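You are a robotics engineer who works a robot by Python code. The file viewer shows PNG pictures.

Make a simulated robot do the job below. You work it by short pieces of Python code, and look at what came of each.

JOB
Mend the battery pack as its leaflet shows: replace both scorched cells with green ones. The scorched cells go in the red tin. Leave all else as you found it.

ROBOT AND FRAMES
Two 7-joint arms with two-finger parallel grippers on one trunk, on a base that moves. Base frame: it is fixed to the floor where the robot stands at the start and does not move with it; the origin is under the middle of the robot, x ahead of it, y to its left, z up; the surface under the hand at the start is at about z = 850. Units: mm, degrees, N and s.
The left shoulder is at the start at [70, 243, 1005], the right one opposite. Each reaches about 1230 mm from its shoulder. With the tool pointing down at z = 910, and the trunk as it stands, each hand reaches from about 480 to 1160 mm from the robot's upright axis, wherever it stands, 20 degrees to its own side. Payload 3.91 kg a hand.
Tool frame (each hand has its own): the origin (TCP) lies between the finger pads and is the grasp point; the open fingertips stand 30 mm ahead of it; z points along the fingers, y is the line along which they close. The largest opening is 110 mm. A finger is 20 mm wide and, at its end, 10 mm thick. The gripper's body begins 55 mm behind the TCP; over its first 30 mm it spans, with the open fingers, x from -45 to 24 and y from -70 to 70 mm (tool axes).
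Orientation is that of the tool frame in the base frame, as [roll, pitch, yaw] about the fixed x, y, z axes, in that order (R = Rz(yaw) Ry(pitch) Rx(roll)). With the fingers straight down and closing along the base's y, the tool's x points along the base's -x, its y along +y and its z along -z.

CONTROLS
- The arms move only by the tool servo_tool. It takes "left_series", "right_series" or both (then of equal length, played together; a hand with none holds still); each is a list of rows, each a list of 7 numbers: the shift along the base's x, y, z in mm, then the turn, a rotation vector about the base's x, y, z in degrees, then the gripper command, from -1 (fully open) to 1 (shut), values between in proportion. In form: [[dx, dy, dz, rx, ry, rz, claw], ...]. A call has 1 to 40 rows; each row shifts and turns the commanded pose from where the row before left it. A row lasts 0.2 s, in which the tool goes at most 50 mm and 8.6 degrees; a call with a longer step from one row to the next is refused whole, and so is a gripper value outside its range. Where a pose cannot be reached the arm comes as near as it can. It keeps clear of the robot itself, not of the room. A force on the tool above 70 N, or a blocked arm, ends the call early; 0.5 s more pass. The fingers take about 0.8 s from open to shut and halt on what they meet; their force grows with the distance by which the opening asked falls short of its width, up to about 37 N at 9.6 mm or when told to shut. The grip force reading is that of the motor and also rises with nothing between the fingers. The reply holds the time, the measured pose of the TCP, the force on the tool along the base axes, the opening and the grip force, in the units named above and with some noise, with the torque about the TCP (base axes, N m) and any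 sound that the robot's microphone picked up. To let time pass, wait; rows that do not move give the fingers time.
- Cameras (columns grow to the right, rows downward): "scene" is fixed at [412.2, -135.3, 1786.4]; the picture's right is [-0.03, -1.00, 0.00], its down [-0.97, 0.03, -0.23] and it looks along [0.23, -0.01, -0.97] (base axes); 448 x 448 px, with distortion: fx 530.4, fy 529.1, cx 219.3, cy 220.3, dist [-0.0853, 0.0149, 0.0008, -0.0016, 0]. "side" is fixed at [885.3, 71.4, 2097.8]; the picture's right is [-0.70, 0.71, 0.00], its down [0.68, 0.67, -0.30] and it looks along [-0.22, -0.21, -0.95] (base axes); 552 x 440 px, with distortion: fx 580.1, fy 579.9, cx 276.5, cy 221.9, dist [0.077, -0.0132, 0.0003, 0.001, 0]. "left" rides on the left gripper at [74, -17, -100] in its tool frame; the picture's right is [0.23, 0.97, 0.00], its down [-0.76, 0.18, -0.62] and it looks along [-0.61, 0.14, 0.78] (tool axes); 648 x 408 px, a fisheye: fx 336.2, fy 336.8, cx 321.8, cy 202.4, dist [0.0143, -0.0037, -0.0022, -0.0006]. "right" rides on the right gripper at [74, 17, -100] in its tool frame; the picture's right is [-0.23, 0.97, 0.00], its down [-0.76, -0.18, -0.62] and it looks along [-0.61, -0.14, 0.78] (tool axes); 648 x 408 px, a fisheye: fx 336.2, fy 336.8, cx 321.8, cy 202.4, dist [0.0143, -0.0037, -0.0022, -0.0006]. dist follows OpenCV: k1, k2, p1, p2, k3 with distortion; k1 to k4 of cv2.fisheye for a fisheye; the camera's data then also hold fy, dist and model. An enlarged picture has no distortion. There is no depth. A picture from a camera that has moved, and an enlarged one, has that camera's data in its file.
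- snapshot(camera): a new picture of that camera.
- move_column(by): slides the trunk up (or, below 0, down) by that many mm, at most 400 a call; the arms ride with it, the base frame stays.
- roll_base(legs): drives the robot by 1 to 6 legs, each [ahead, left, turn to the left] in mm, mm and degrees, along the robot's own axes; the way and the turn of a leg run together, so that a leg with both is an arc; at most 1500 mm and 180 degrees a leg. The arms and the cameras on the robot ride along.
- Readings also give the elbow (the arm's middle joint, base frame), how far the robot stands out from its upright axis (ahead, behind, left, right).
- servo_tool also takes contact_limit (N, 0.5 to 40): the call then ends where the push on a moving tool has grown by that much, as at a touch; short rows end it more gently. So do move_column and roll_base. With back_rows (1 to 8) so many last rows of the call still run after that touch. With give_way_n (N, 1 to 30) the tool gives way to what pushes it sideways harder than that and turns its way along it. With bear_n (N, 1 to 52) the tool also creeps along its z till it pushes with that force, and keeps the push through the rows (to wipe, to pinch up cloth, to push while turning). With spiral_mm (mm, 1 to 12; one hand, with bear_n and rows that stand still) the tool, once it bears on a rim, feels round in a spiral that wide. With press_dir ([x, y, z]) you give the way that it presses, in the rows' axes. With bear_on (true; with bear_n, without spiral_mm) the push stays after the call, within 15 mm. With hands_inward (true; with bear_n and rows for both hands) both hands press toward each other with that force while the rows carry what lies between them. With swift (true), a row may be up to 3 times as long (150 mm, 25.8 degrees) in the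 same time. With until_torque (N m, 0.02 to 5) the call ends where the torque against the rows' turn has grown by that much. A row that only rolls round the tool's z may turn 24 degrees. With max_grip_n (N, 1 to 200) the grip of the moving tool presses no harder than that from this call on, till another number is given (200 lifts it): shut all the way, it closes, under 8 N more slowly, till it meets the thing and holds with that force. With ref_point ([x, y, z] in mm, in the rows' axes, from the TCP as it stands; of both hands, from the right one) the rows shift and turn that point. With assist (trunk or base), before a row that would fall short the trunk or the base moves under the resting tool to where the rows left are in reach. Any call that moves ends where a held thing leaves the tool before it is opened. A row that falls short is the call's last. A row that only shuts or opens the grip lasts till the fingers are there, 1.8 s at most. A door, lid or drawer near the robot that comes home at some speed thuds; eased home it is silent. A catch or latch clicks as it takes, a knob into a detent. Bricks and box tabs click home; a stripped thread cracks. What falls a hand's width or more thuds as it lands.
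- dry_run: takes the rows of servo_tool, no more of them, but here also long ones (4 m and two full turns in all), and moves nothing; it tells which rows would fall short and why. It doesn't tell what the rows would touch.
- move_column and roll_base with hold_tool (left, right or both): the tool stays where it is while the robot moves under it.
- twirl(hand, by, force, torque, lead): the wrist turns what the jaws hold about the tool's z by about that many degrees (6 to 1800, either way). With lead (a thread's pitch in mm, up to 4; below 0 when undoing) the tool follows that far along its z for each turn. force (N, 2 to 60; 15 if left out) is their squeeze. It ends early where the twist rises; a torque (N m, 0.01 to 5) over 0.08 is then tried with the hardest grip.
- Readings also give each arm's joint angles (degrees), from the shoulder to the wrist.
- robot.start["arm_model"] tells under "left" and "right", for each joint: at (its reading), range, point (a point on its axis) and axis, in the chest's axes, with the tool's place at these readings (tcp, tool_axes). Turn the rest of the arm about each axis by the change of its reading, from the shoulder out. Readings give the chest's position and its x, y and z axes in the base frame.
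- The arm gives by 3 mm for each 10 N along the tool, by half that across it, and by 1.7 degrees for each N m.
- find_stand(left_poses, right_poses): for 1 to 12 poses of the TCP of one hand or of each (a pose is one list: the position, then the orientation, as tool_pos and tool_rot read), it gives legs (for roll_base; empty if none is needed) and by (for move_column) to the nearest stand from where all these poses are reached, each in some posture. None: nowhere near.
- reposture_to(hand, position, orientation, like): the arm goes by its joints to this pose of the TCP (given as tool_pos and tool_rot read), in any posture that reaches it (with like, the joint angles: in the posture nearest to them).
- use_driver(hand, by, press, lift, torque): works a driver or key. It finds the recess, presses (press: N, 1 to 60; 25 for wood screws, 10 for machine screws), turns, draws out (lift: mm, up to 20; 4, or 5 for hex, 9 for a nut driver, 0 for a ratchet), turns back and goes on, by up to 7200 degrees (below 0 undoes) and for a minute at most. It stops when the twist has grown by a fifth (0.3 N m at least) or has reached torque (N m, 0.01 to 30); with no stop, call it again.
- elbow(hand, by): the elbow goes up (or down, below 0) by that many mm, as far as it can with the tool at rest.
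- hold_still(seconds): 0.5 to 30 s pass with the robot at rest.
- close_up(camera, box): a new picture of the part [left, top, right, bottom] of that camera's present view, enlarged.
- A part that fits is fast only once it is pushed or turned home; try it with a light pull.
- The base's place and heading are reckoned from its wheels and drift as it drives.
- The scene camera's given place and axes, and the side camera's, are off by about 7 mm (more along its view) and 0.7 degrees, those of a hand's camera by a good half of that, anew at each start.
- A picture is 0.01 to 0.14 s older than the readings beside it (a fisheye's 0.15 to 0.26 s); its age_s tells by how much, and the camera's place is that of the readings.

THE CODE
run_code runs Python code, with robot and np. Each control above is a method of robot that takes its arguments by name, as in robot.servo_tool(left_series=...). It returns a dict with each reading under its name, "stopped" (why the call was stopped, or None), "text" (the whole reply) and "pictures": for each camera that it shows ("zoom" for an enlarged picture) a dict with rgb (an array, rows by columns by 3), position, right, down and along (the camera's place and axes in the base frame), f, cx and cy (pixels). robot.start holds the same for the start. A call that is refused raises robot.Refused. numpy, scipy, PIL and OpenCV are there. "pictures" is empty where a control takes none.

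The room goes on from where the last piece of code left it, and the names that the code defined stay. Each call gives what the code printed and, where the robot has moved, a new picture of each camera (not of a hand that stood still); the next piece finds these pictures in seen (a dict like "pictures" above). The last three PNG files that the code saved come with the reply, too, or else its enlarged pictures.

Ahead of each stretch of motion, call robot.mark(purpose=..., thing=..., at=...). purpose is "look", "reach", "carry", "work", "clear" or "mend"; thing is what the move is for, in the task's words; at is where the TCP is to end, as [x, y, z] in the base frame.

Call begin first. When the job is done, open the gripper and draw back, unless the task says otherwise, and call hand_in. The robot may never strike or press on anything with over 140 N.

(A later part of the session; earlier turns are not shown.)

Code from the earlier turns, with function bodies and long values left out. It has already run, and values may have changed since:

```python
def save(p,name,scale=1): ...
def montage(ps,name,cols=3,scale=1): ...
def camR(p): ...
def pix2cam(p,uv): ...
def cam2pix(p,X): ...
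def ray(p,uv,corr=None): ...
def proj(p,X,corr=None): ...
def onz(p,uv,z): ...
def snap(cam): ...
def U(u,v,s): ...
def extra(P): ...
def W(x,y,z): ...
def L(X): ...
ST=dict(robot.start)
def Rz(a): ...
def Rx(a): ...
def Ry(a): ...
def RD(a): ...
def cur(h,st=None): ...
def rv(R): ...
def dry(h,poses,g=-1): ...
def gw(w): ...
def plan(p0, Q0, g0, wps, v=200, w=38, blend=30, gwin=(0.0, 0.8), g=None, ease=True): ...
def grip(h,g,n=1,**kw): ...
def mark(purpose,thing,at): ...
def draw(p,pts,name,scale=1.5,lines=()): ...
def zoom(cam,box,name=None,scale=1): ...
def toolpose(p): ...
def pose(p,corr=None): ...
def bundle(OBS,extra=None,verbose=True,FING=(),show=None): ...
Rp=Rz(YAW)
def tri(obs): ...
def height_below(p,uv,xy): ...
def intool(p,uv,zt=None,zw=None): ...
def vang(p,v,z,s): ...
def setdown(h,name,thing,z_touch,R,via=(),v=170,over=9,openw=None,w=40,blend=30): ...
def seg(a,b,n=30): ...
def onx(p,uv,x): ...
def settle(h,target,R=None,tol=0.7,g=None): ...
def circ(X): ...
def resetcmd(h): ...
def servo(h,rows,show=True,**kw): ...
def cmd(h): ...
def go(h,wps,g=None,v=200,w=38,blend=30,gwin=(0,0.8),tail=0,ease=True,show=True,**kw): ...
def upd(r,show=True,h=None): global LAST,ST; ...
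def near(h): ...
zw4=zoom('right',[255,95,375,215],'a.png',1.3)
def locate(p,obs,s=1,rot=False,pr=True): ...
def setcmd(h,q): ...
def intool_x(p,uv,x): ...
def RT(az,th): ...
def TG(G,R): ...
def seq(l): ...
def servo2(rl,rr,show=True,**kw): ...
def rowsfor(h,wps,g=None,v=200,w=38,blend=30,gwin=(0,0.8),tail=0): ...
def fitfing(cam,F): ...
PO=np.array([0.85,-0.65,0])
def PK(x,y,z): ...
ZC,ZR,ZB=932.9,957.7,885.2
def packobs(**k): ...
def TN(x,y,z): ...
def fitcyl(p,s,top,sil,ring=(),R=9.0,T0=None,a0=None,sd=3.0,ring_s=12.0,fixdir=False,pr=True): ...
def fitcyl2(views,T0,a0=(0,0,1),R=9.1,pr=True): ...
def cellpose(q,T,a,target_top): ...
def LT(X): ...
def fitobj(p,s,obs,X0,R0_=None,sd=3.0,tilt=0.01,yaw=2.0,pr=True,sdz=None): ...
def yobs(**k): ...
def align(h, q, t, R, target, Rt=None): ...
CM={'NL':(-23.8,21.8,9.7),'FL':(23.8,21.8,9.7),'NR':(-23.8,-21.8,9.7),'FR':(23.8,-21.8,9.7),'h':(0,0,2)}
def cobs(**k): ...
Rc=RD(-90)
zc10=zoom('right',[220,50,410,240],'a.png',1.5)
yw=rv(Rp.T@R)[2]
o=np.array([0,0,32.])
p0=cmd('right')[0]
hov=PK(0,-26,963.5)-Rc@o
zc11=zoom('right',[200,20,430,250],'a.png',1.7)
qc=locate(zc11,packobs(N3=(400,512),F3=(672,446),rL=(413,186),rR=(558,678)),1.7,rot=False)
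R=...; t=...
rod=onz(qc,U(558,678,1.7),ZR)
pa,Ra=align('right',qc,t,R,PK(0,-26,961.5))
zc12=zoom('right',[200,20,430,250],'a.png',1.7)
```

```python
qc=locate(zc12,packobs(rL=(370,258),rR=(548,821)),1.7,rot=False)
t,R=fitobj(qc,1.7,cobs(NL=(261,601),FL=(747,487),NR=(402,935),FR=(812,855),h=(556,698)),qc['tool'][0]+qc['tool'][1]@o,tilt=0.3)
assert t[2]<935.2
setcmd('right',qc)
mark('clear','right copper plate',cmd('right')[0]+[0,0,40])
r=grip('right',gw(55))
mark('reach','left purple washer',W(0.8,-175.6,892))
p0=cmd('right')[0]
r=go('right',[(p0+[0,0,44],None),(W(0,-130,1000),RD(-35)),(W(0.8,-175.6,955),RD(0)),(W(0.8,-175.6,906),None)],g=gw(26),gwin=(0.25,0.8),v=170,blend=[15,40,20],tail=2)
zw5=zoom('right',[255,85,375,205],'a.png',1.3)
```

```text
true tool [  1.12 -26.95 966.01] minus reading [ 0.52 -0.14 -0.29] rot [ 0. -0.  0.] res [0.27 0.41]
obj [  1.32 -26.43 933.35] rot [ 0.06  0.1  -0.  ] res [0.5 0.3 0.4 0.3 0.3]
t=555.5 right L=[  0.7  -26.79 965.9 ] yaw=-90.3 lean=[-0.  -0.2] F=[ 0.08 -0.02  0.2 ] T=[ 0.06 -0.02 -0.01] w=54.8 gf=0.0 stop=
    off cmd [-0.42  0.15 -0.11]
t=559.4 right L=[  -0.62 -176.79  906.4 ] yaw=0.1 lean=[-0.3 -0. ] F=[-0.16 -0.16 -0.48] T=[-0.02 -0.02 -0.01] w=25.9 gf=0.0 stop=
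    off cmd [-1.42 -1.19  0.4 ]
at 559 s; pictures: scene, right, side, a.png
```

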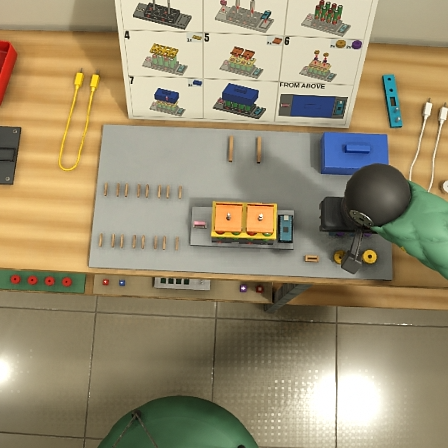

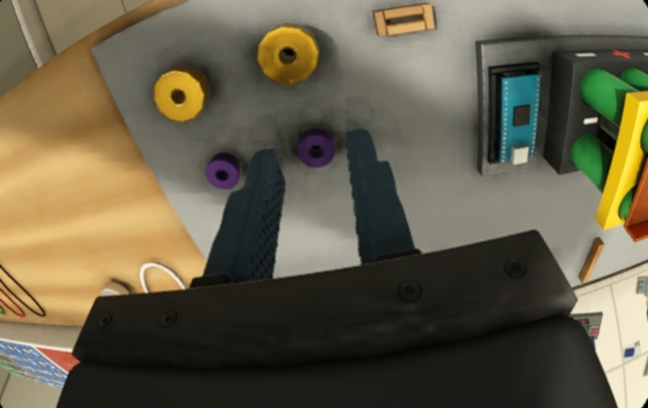

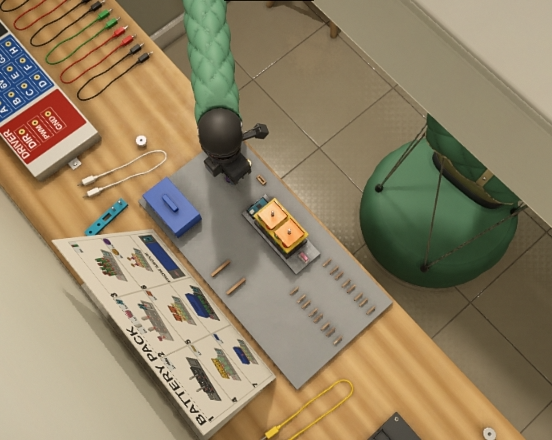

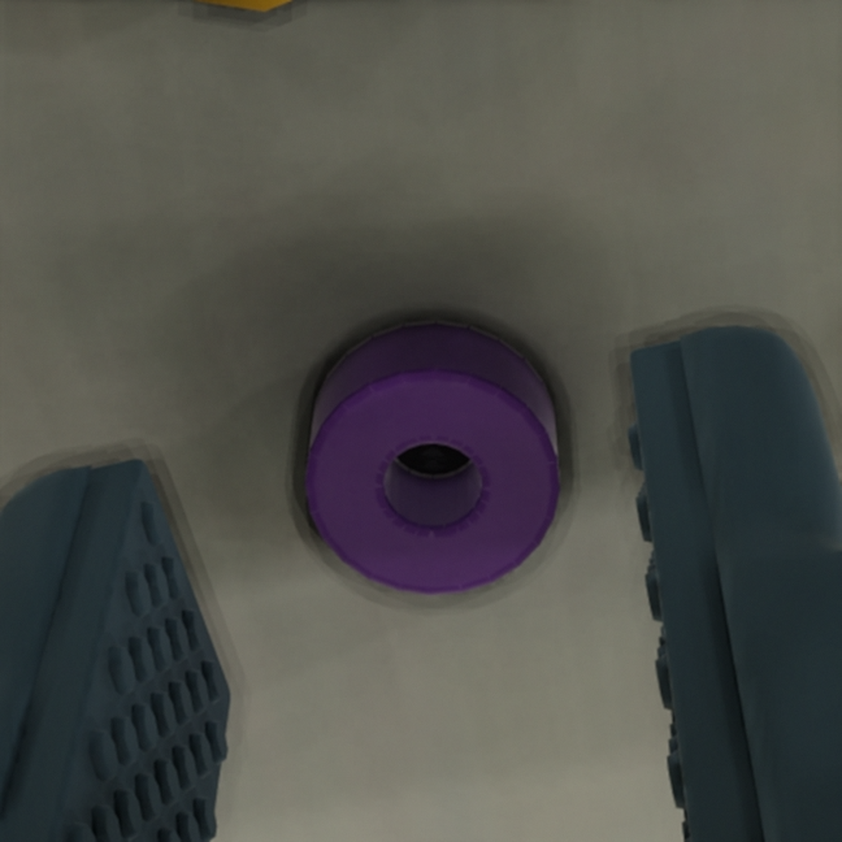

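```python
def fitring(p,s,pts,z):
    X=onz(p,[U(*u,s) for u in pts],z); c,r_=circ(X); return np.array([c[0],c[1],z]),r_
pts=[(307,480),(325,425),(375,382),(432,370),(490,381),(540,425),(559,482),(543,537),(495,580),(432,593),(370,578),(322,535)]
for z in (867,868,869): c,r_=fitring(zw5,1.3,pts,z); print(L(c),r_)
c,_=fitring(zw5,1.3,pts,868)
near('right')
r=go('right',[(c+[0,0,24],RD(0))],g=gw(22),v=50,tail=1)
r=grip('right',1.0,max_grip_n=15)
assert 15.5<ST['right_width']<19
mark('carry','left purple washer',PK(0,26,967))
p0=cmd('right')[0]
hov=PK(0,26,994.5)
r=go('right',[(p0+[0,0,105],None),(hov+Rp@[0,-55,22],RD(0)),(hov+[0,0,18],None),(hov,None)],v=150,blend=[45,25,10],tail=2)
zw6=zoom('right',[205,40,385,220],'a.png',1.7)
```

```text
[   0.74 -176.42  867.  ] 8.933563000871565
[   0.2  -176.28  868.  ] 8.869917040439715
[  -0.33 -176.13  869.  ] 8.806271080037094
t=560.3 right L=[   1.15 -176.26  892.7 ] yaw=0.1 lean=[ 0.3 -0.2] F=[-0.76 -0.56 -0.2 ] T=[0.01 0.02 0.  ] w=23.0 gf=0.1 stop=
    off cmd [0.94 0.01 0.7 ]
t=561.1 right L=[   1.12 -175.86  892.5 ] yaw=0.1 lean=[ 0.2 -0.3] F=[ 0.04 -0.11  0.2 ] T=[ 0.   -0.01 -0.03] w=17.3 gf=15.5 stop=
    off cmd [0.43 0.41 0.14]
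t=564.3 right L=[  0.7   26.45 995.8 ] yaw=0.0 lean=[0.1 0.1] F=[ 0.17 -0.31  0.25] T=[ 0.02  0.02 -0.01] w=17.3 gf=14.8 stop=
    off cmd [-0.15  1.1   1.3 ]
at 564 s; pictures: scene, right, side, a.png
```

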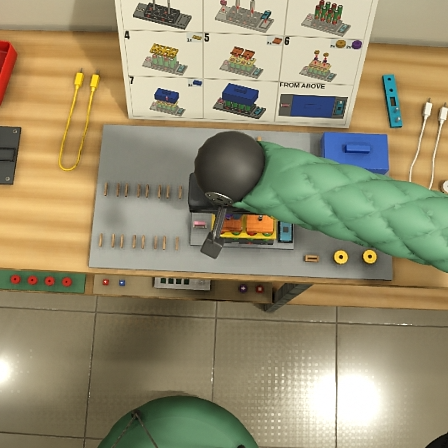

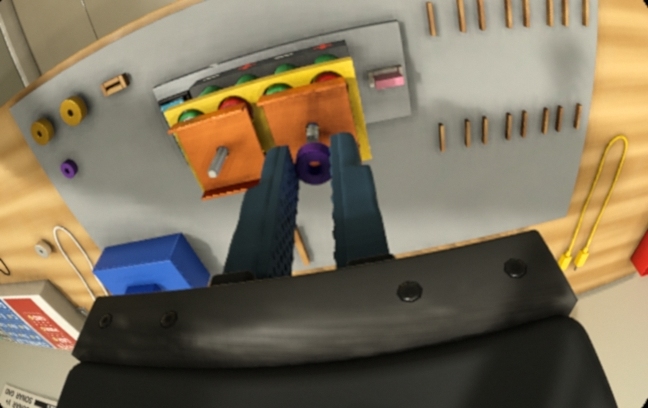

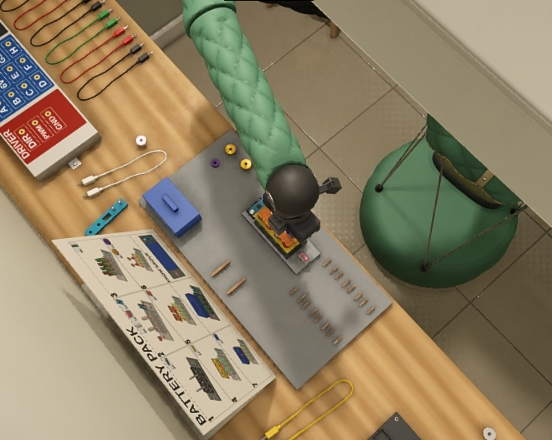

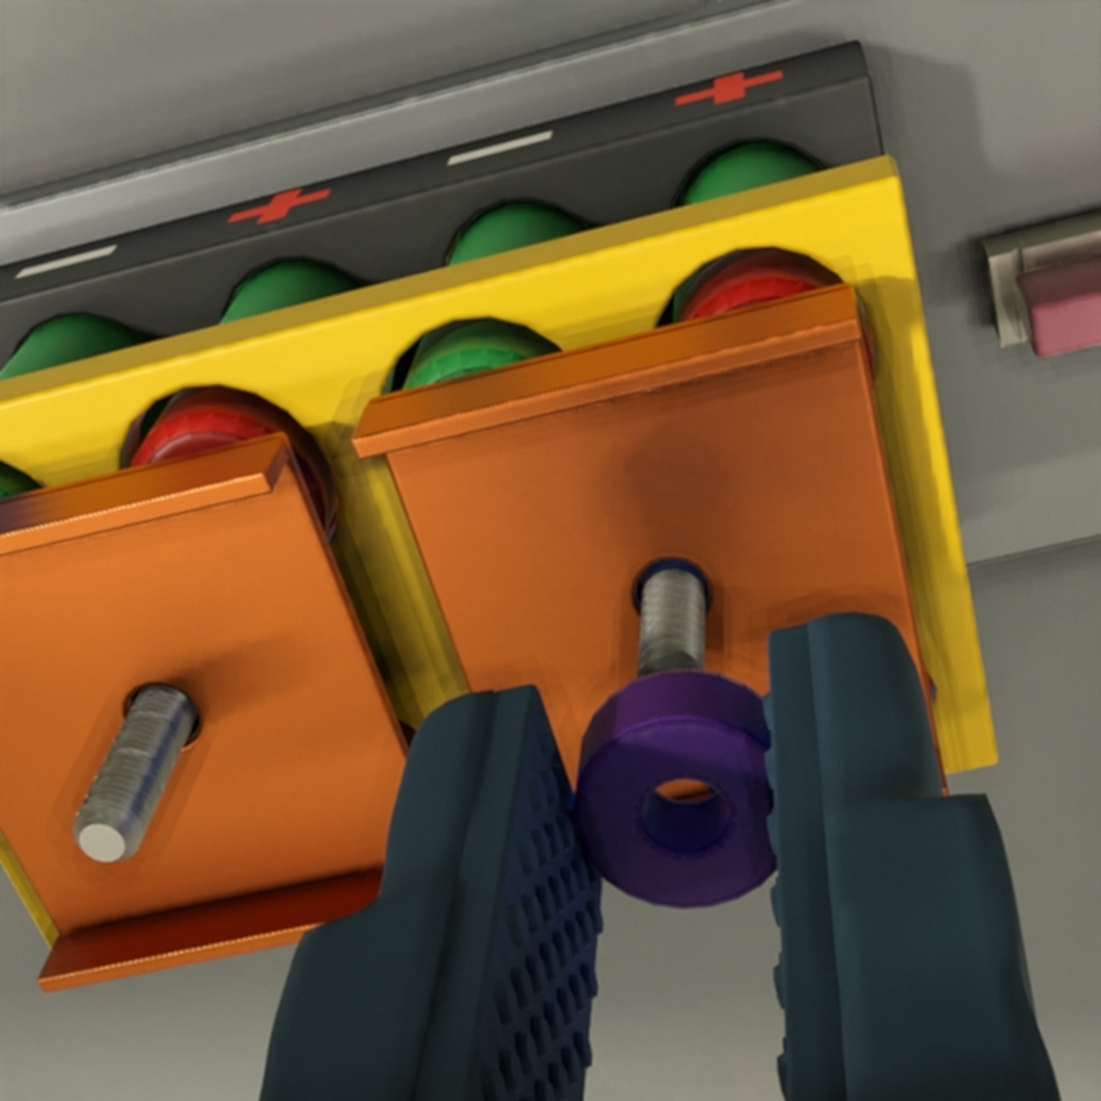

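```python
ZF=943.2
def cuobs(side,**k):
    y0=26 if side=='L' else -26
    return [(uv,PK(CM[n][0],y0+CM[n][1],ZF)) for n,uv in k.items()]
obs=packobs(rR=(101,842),bNL=(870,77))+[((898,176),PK(-29.9,53.9,927.6)),((998,762),PK(29.9,53.9,927.6))]+cuobs('L',NR=(352,441),NL=(860,321))+cuobs('R',NL=(264,475),FR=(44,991))
qw=locate(zw6,obs,1.7,rot=False)
pts=[(577,805),(590,765),(630,732),(685,722),(735,735),(765,762),(588,850),(625,890),(685,908),(735,898),(773,872)]
tz=qw['tool'][0][2]
for dz in (23.5,24.5,25.5): c,r_=fitring(qw,1.7,pts,tz-dz); print(dz,L(c)-PO,r_)
def rodlines(y0,z0=935,z1=ZR):
    return [np.array([PK(0,y0+s*3,z0),PK(0,y0+s*3,z1)]) for s in(-1,1)]+[np.array([PK(3.75*np.cos(a),y0+3.75*np.sin(a),935.2) for a in np.linspace(0,6.3,30)])]
draw(qw,[PK(0,26,ZR)],'a.png',1.7,rodlines(26)+rodlines(-26))
```

```text
true tool [  1.39  26.56 995.24] minus reading [ 0.69  0.11 -0.56] rot [ 0.  0. -0.] res [3.09 2.29 2.63 1.58 2.38 2.83 5.08 1.49]
23.5 [  1.66  27.24 971.74] 8.600302309537755
24.5 [  2.27  27.08 970.74] 8.669670095444573
25.5 [  2.89  26.91 969.74] 8.739037881293061
at 564 s; pictures: a.png
```

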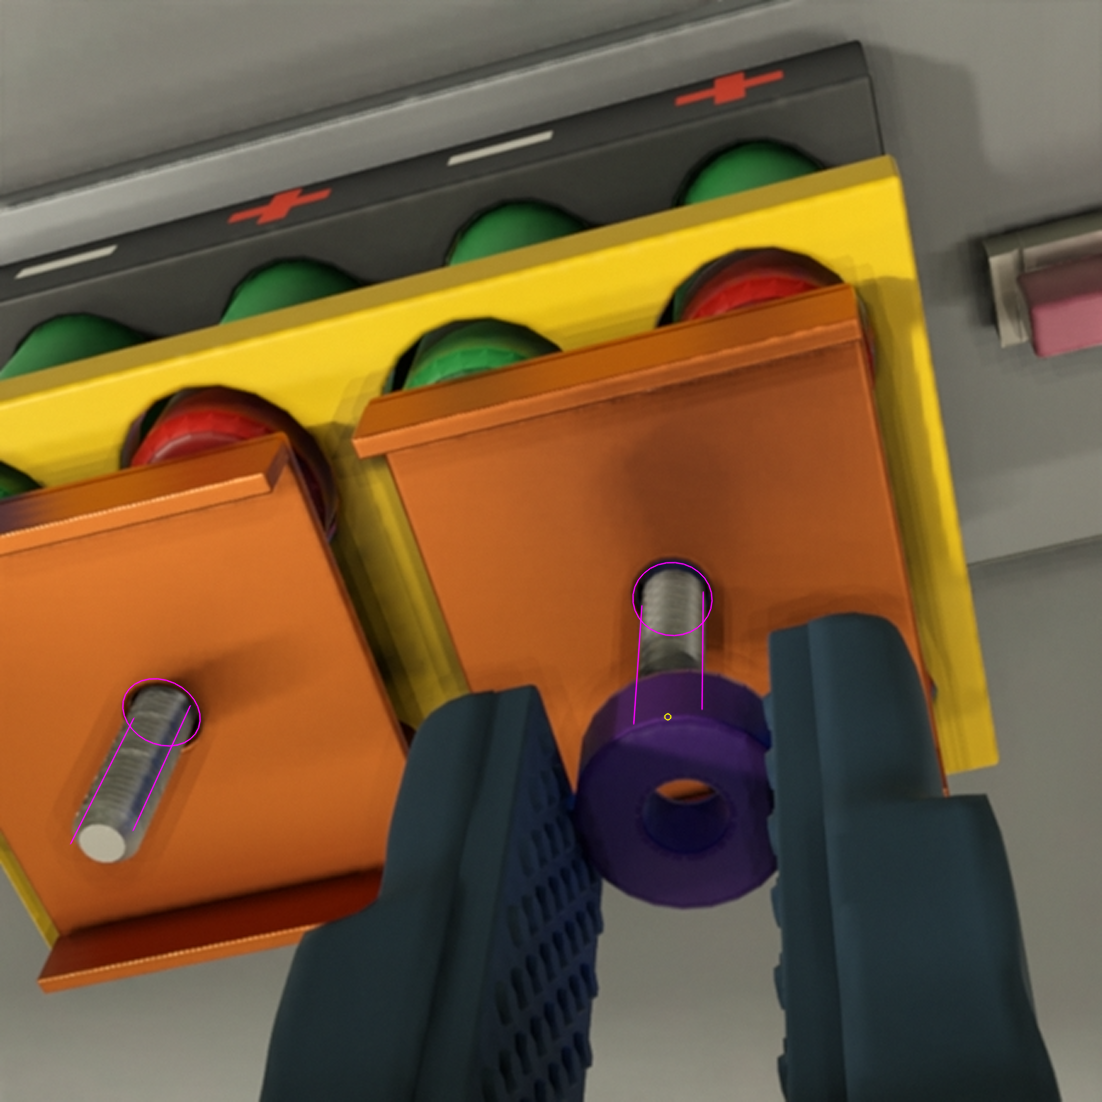

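```python
zw7=zoom('right',[255,95,375,215])
def gam(im,g=0.6): return (255*(im/255.)**g).astype(np.uint8)
montage([gam(zw7['rgb']),gam(zw4['rgb'])],'a.png',2,1.3)
```

```text
at 564 s; pictures: a.png
```

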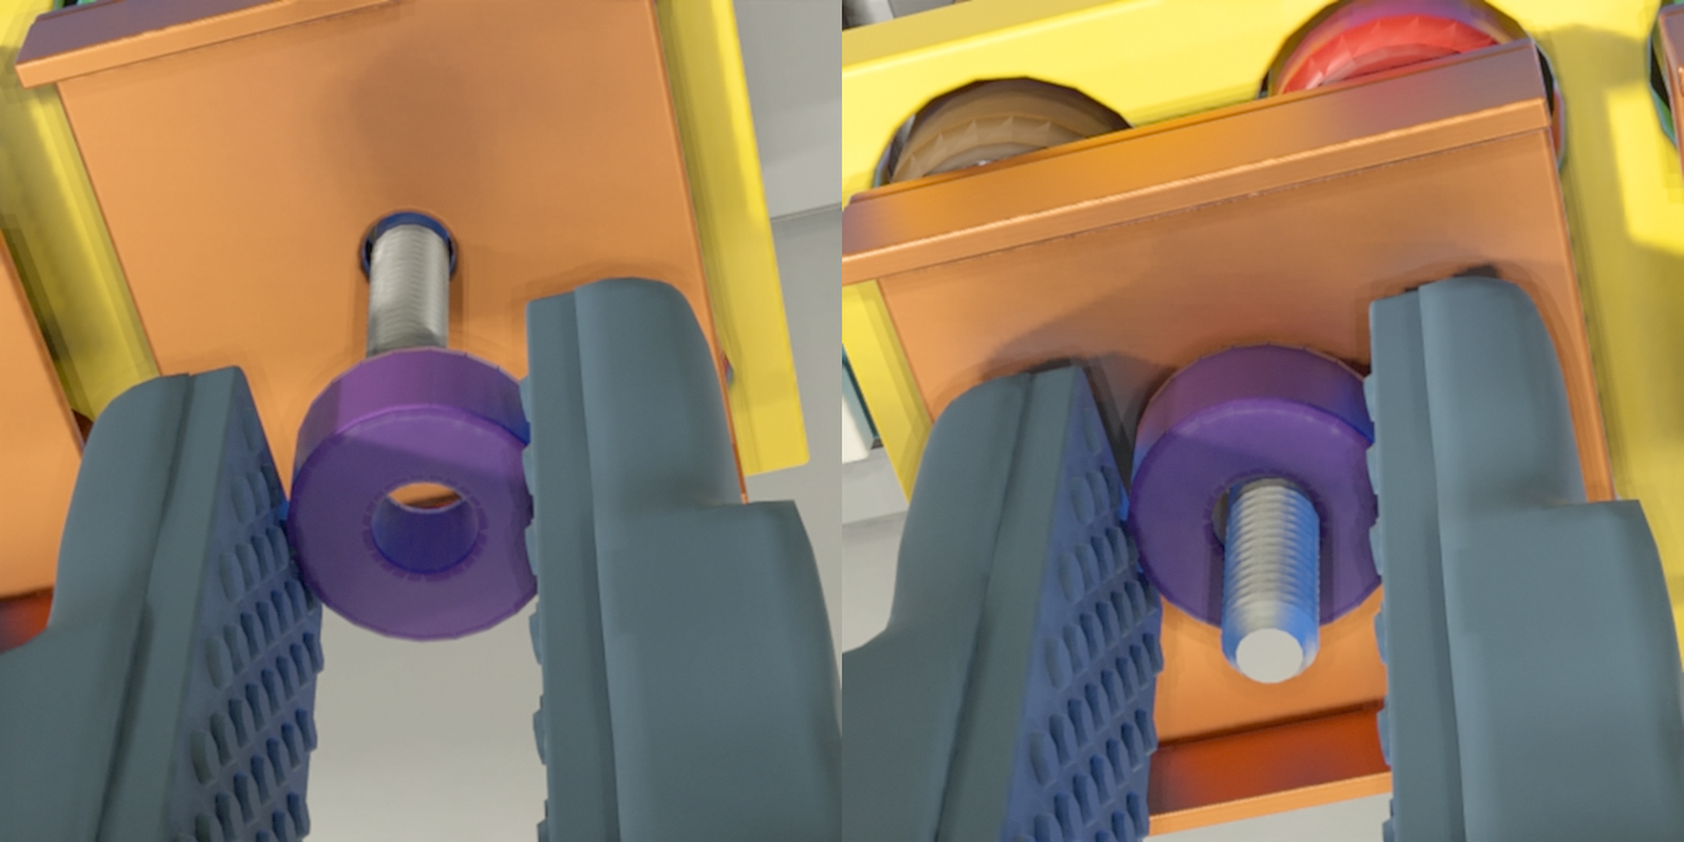

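```python
setcmd('right',qw)
p0,Ra=cmd('right')
pa=p0+Rp@[-1.9,-0.95,0]; pa[2]=992.3
r=go('right',[(pa,RD(0))],v=12,w=3)
r=go('right',[(pa+[0,0,-28],None)],v=16,ease=False,contact_limit=6)
zw8=zoom('right',[255,95,375,215],'a.png',1.3)
```

```text
t=565.3 right L=[ -1.31  25.1  991.7 ] yaw=0.0 lean=[0.1 0.1] F=[ 0.41 -0.17 -0.7 ] T=[-0.02  0.02 -0.01] w=17.3 gf=14.6 stop=
    off cmd [-0.79 -0.51 -0.6 ]
t=567.9 right L=[ -1.53  25.38 967.1 ] yaw=0.0 lean=[0.1 0.1] F=[-0.78 -0.26 -0.2 ] T=[-0.02 -0.05 -0.03] w=17.3 gf=14.9 stop=stopped in row 9 (right hand): the force on the tool changed by as much as was asked; the commanded pose now l
at 568 s; pictures: scene, right, side, a.png
```

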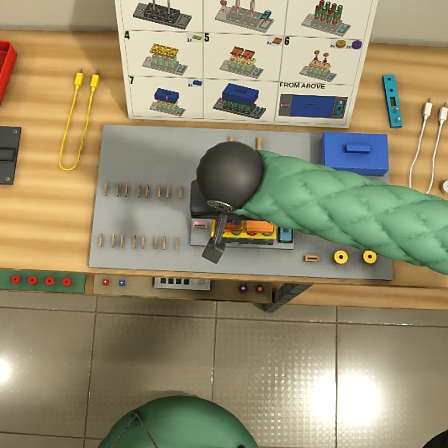

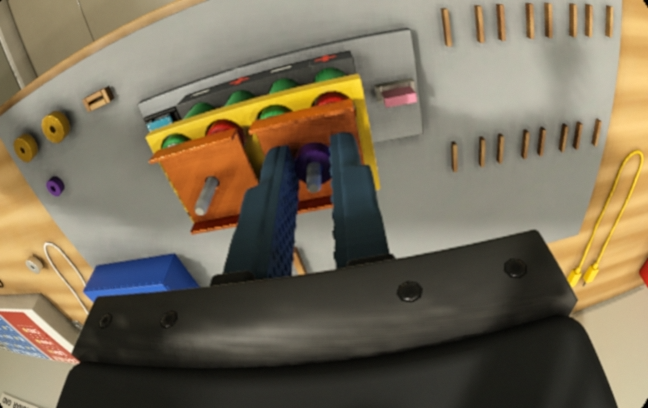

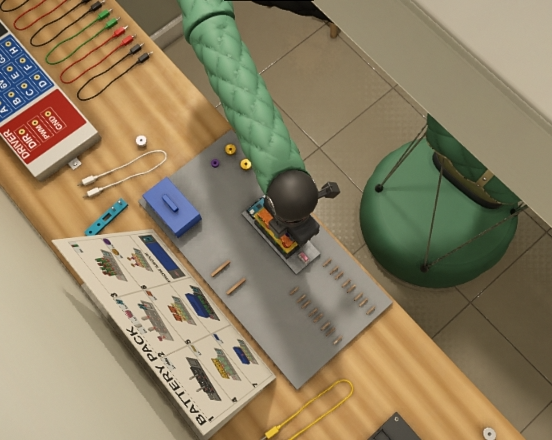

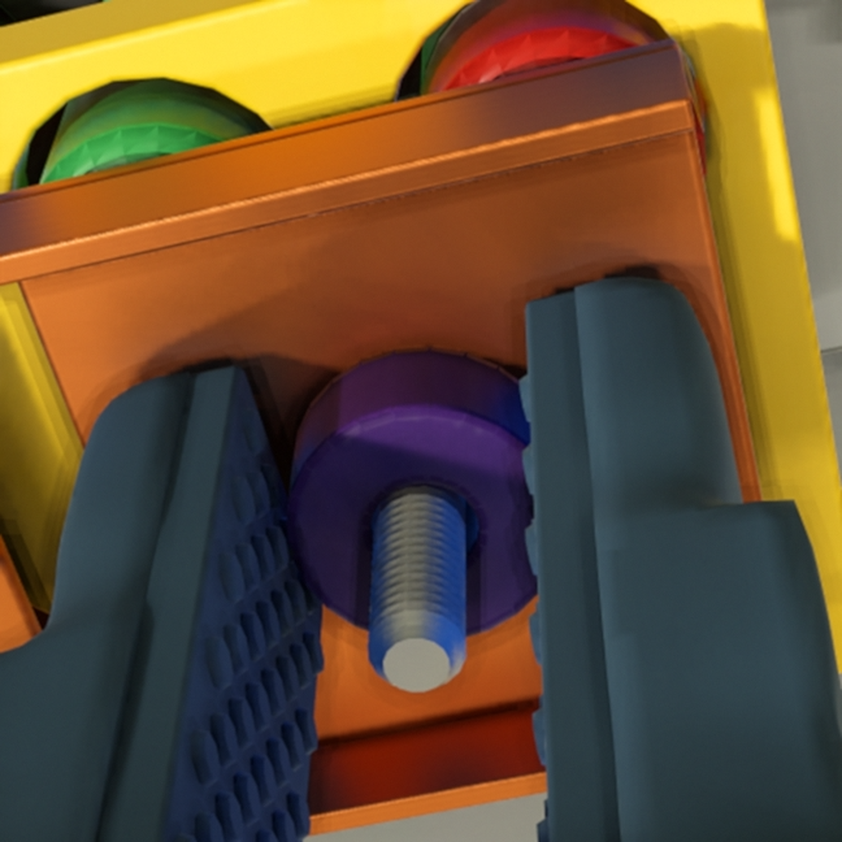

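```python
mark('clear','left purple washer',cmd('right')[0]+[0,0,40])
r=grip('right',gw(26))
mark('reach','right purple washer',W(3.5,-225.5,892))
p0=cmd('right')[0]
r=go('right',[(p0+[0,0,42],None),(W(2,-150,1003),None),(W(3,-225.7,960),RD(0)),(W(3,-225.7,906),None)],v=180,blend=[14,45,22],tail=2)
zw9=zoom('right',[255,85,375,205],'a.png',1.3)
```

```text
t=568.5 right L=[ -1.53  25.38 966.8 ] yaw=0.0 lean=[0.1 0. ] F=[ 0.03 -0.14  0.44] T=[-0.01  0.03 -0.01] w=26.3 gf=0.1 stop=
    off cmd [ 0.   0.  -0.3]
t=571.3 right L=[   5.58 -225.77  906.4 ] yaw=0.0 lean=[0.1 0.1] F=[ 0.34  0.15 -0.27] T=[-0.    0.02 -0.04] w=26.3 gf=0.0 stop=
    off cmd [ 2.58 -0.07  0.4 ]
at 571 s; pictures: scene, right, side, a.png
```

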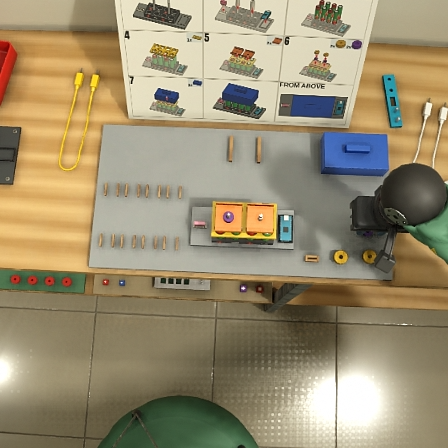

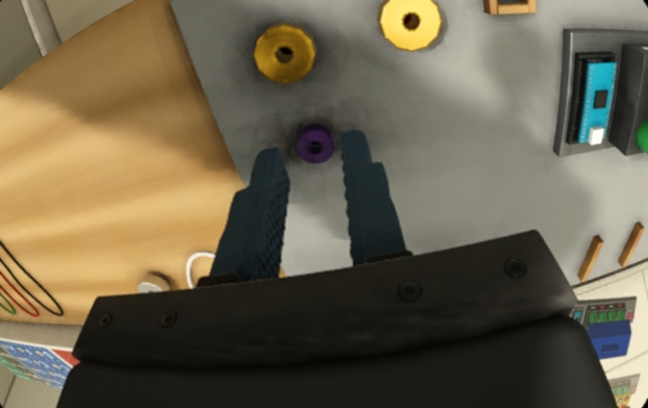

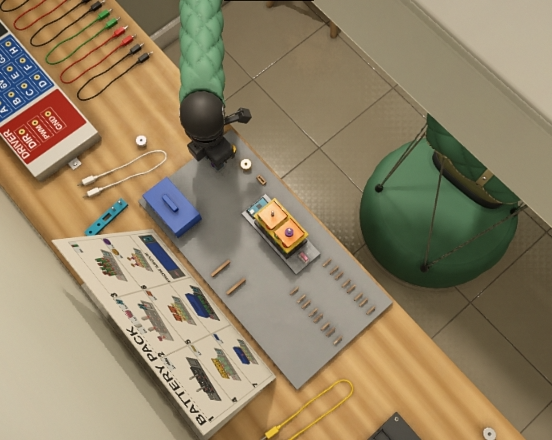

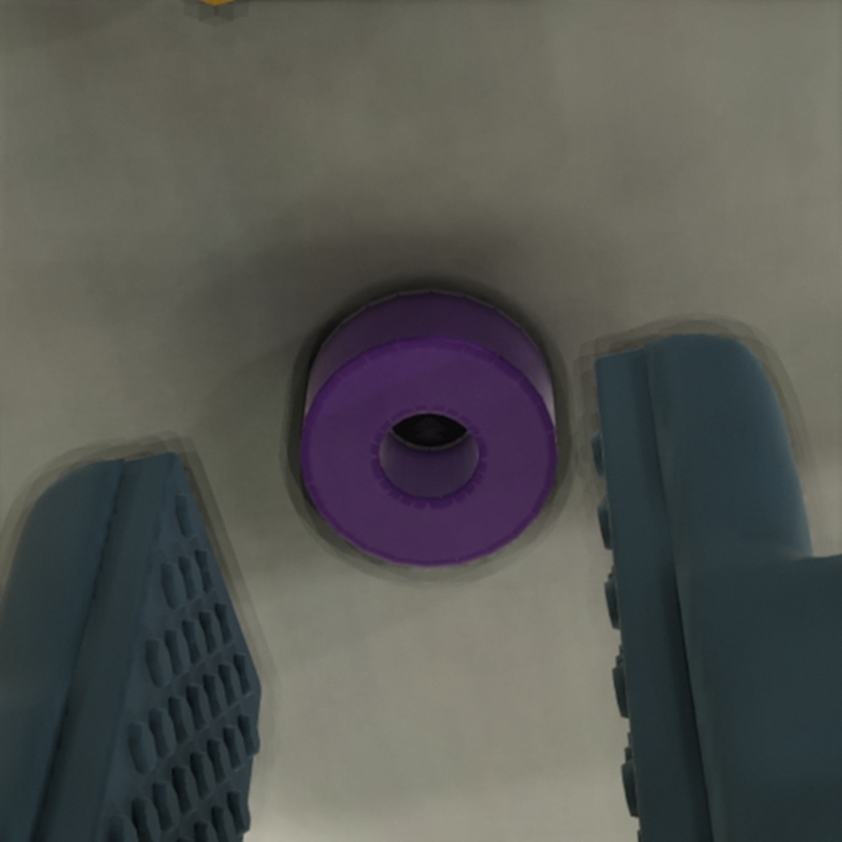

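```python
pts=[(301,452),(320,395),(370,350),(428,337),(487,349),(538,394),(557,452),(540,508),(492,552),(428,566),(366,551),(317,507)]
c,r_=fitring(zw9,1.3,pts,868); print(L(c),r_)
near('right')
r=go('right',[(c+[0,0,24],RD(0))],g=gw(22),v=50,tail=1)
r=grip('right',1.0,max_grip_n=15)
assert 15.5<ST['right_width']<19
mark('carry','right purple washer',PK(0,-26,967))
p0=cmd('right')[0]
hov=PK(-1.3,-26,994.5)
r=go('right',[(p0+[0,0,105],None),(hov+Rp@[0,-55,22],RD(0)),(hov+[0,0,18],None),(hov,None)],v=150,blend=[45,25,10],tail=2)
zw10=zoom('right',[255,50,445,240],'a.png',1.7)
zw11=zoom('right',[255,95,375,215]); montage([gam(zw11['rgb']),gam(zw7['rgb'])],'b.png',2,1.3)
```

```text
[   4.33 -224.89  868.  ] 8.923211667618412
t=572.7 right L=[   1.9  -224.74  890.8 ] yaw=0.2 lean=[-0.1 -0.1] F=[-0.47 -0.44  1.3 ] T=[-0.02 -0.01 -0.02] w=22.3 gf=0.1 stop=
    off cmd [-2.44  0.15 -1.2 ]
t=573.7 right L=[   1.42 -225.07  890.6 ] yaw=0.2 lean=[-0.2 -0.2] F=[-0.08  0.15  0.35] T=[ 0.02 -0.02  0.02] w=17.1 gf=14.6 stop=
    off cmd [-1.66 -0.26 -0.79]
t=577.1 right L=[ -1.23 -26.43 995.6 ] yaw=-0.3 lean=[-0.4  0. ] F=[-0.05  0.17 -0.13] T=[ 0.   -0.02 -0.02] w=17.1 gf=15.0 stop=
    off cmd [-0.78  0.22  1.1 ]
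at 577 s; pictures: scene, right, side, a.png, b.png
```

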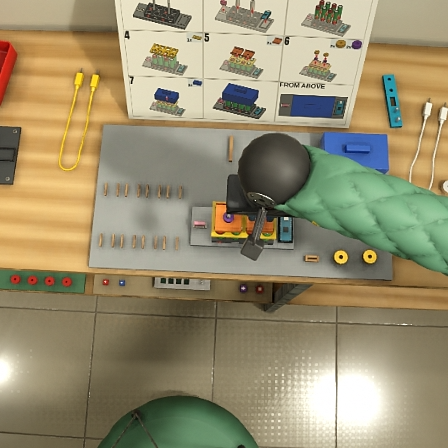

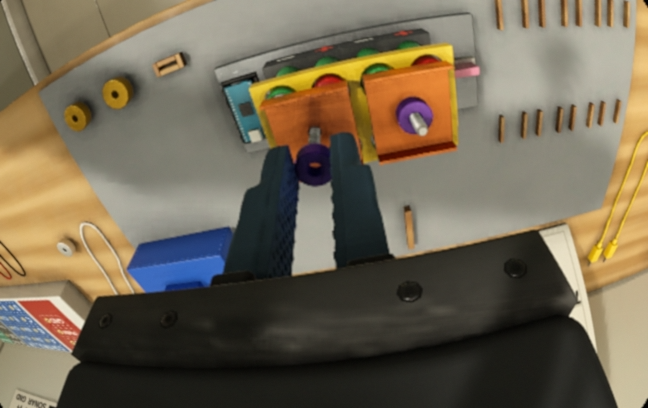

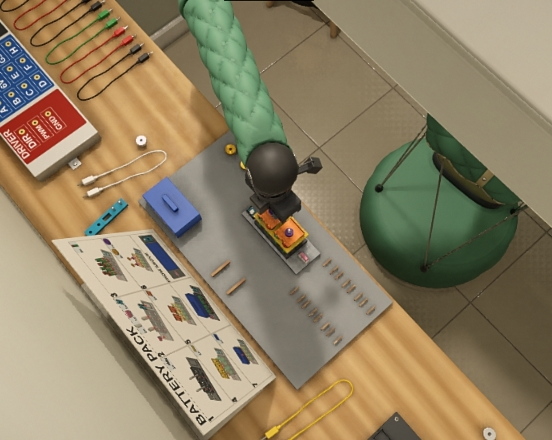

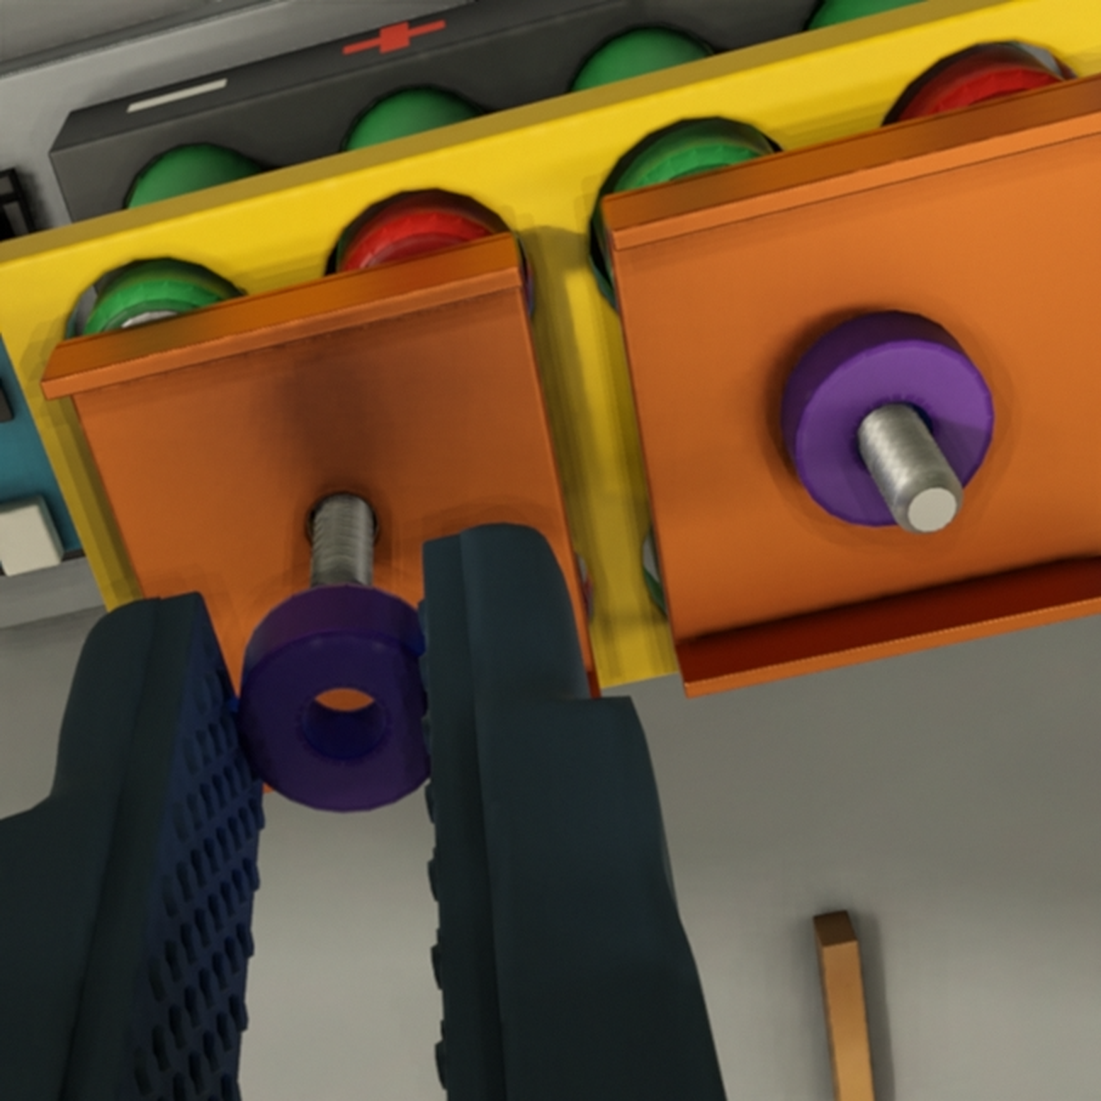

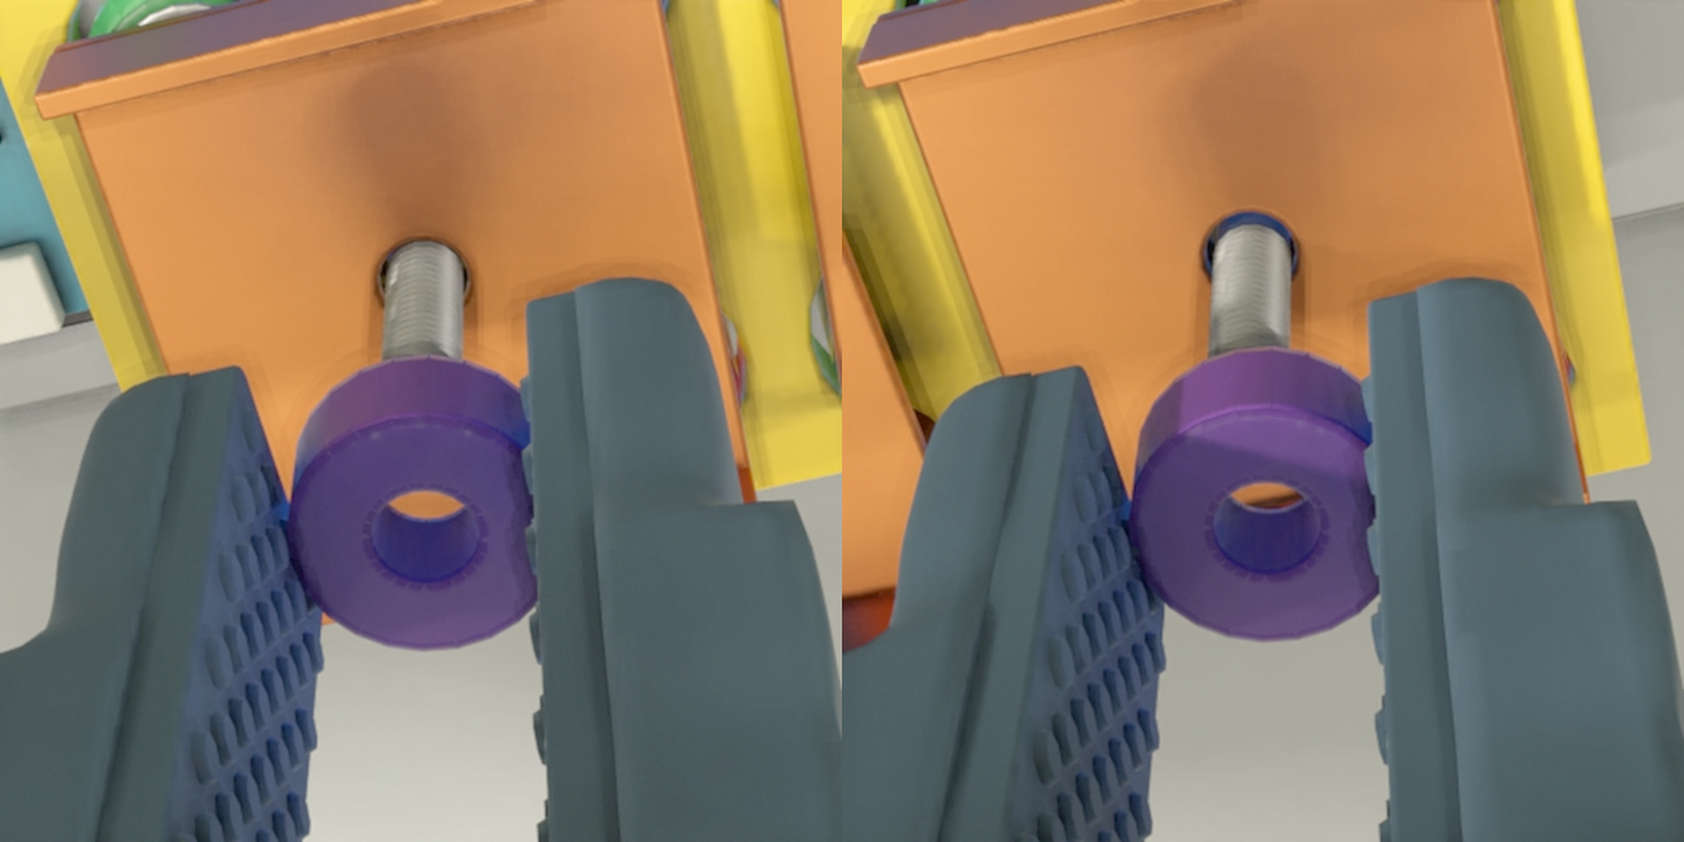

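```python
obs=packobs(rL=(931,509),bNR=(49,153))+cuobs('L',NR=(612,233),FR=(686,698))+cuobs('R',NL=(520,267),NR=(42,381))
qw=locate(zw10,obs,1.7,rot=False); print(L(qw['tool'][0])-PO)
setcmd('right',qw)
p0,Ra=cmd('right')
pa=p0+Rp@[-0.3,-0.5,0]; pa[2]=992.3
r=go('right',[(pa,RD(0))],v=12,w=3)
r=go('right',[(pa+[0,0,-28],None)],v=16,ease=False,contact_limit=6)
zw12=zoom('right',[255,95,375,215],'a.png',1.3)
```

```text
true tool [ -0.02 -26.16 995.59] minus reading [ 1.22  0.27 -0.01] rot [ 0. -0. -0.] res [1.31 0.38 4.71 3.54 2.08 0.72]
[ -0.87 -25.51 995.59]
t=577.9 right L=[ -0.57 -27.29 991.1 ] yaw=0.1 lean=[0.2 0. ] F=[-0.9  -0.07  0.3 ] T=[-0.    0.03  0.01] w=17.1 gf=15.0 stop=
    off cmd [-0.25 -0.62 -1.2 ]
t=580.5 right L=[ -0.95 -27.62 965.9 ] yaw=0.1 lean=[0.1 0. ] F=[-0.23  0.38  1.5 ] T=[0.04 0.02 0.02] w=17.1 gf=15.2 stop=stopped in row 9 (right hand): the force on the tool changed by as much as was asked; the commanded pose now l
at 580 s; pictures: scene, right, side, a.png
```

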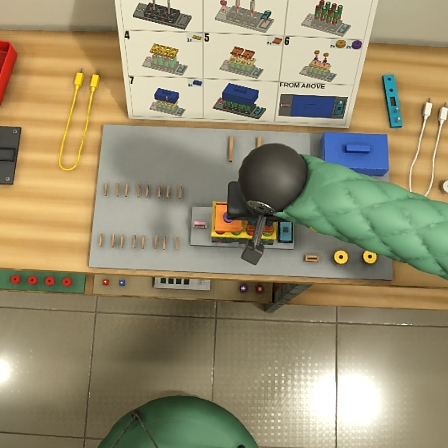

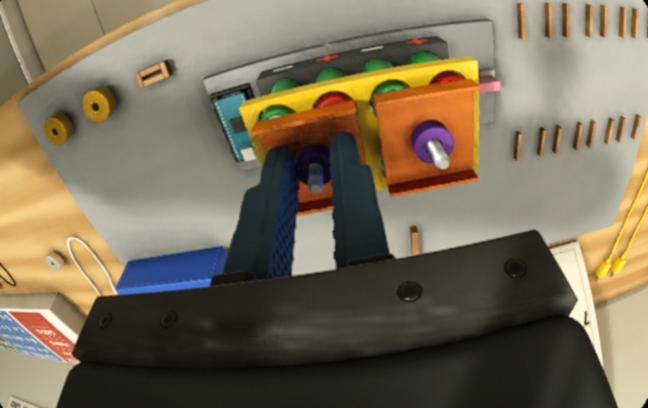

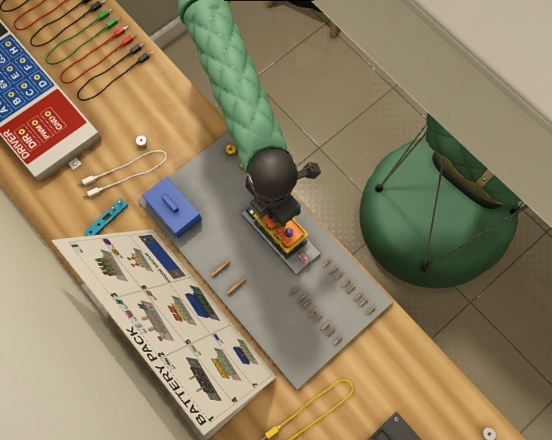

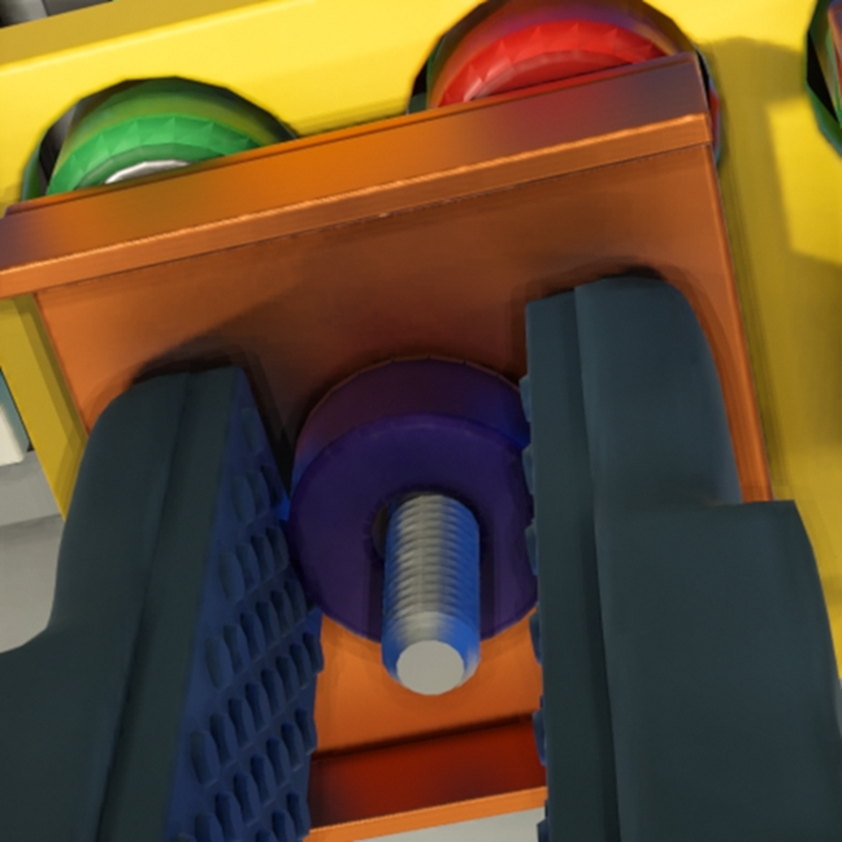

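```python
mark('clear','right purple washer',cmd('right')[0]+[0,0,40])
r=grip('right',gw(26))
mark('reach','left nut',W(-45.5,-174.5,895))
p0=cmd('right')[0]
r=go('right',[(p0+[0,0,42],None),(W(-30,-125,1003),None),(W(-45.5,-174.5,960),RD(0)),(W(-45.5,-174.5,910),None)],g=gw(34),gwin=(0.25,0.7),v=180,blend=[14,40,22],tail=2)
zk1=zoom('right',[255,85,375,205],'a.png',1.3)
```

```text
t=581.2 right L=[ -0.95 -27.62 965.6 ] yaw=0.1 lean=[ 0.  -0.2] F=[-0.14  0.2   0.39] T=[0.01 0.   0.  ] w=28.3 gf=0.0 stop=
    off cmd [ 0.   0.  -0.3]
t=583.5 right L=[ -45.16 -175.15  909.2 ] yaw=0.0 lean=[0.1 0. ] F=[-0.02 -0.17 -0.03] T=[-0.    0.01  0.  ] w=33.6 gf=0.1 stop=
    off cmd [ 0.34 -0.65 -0.8 ]
at 584 s; pictures: scene, right, side, a.png
```

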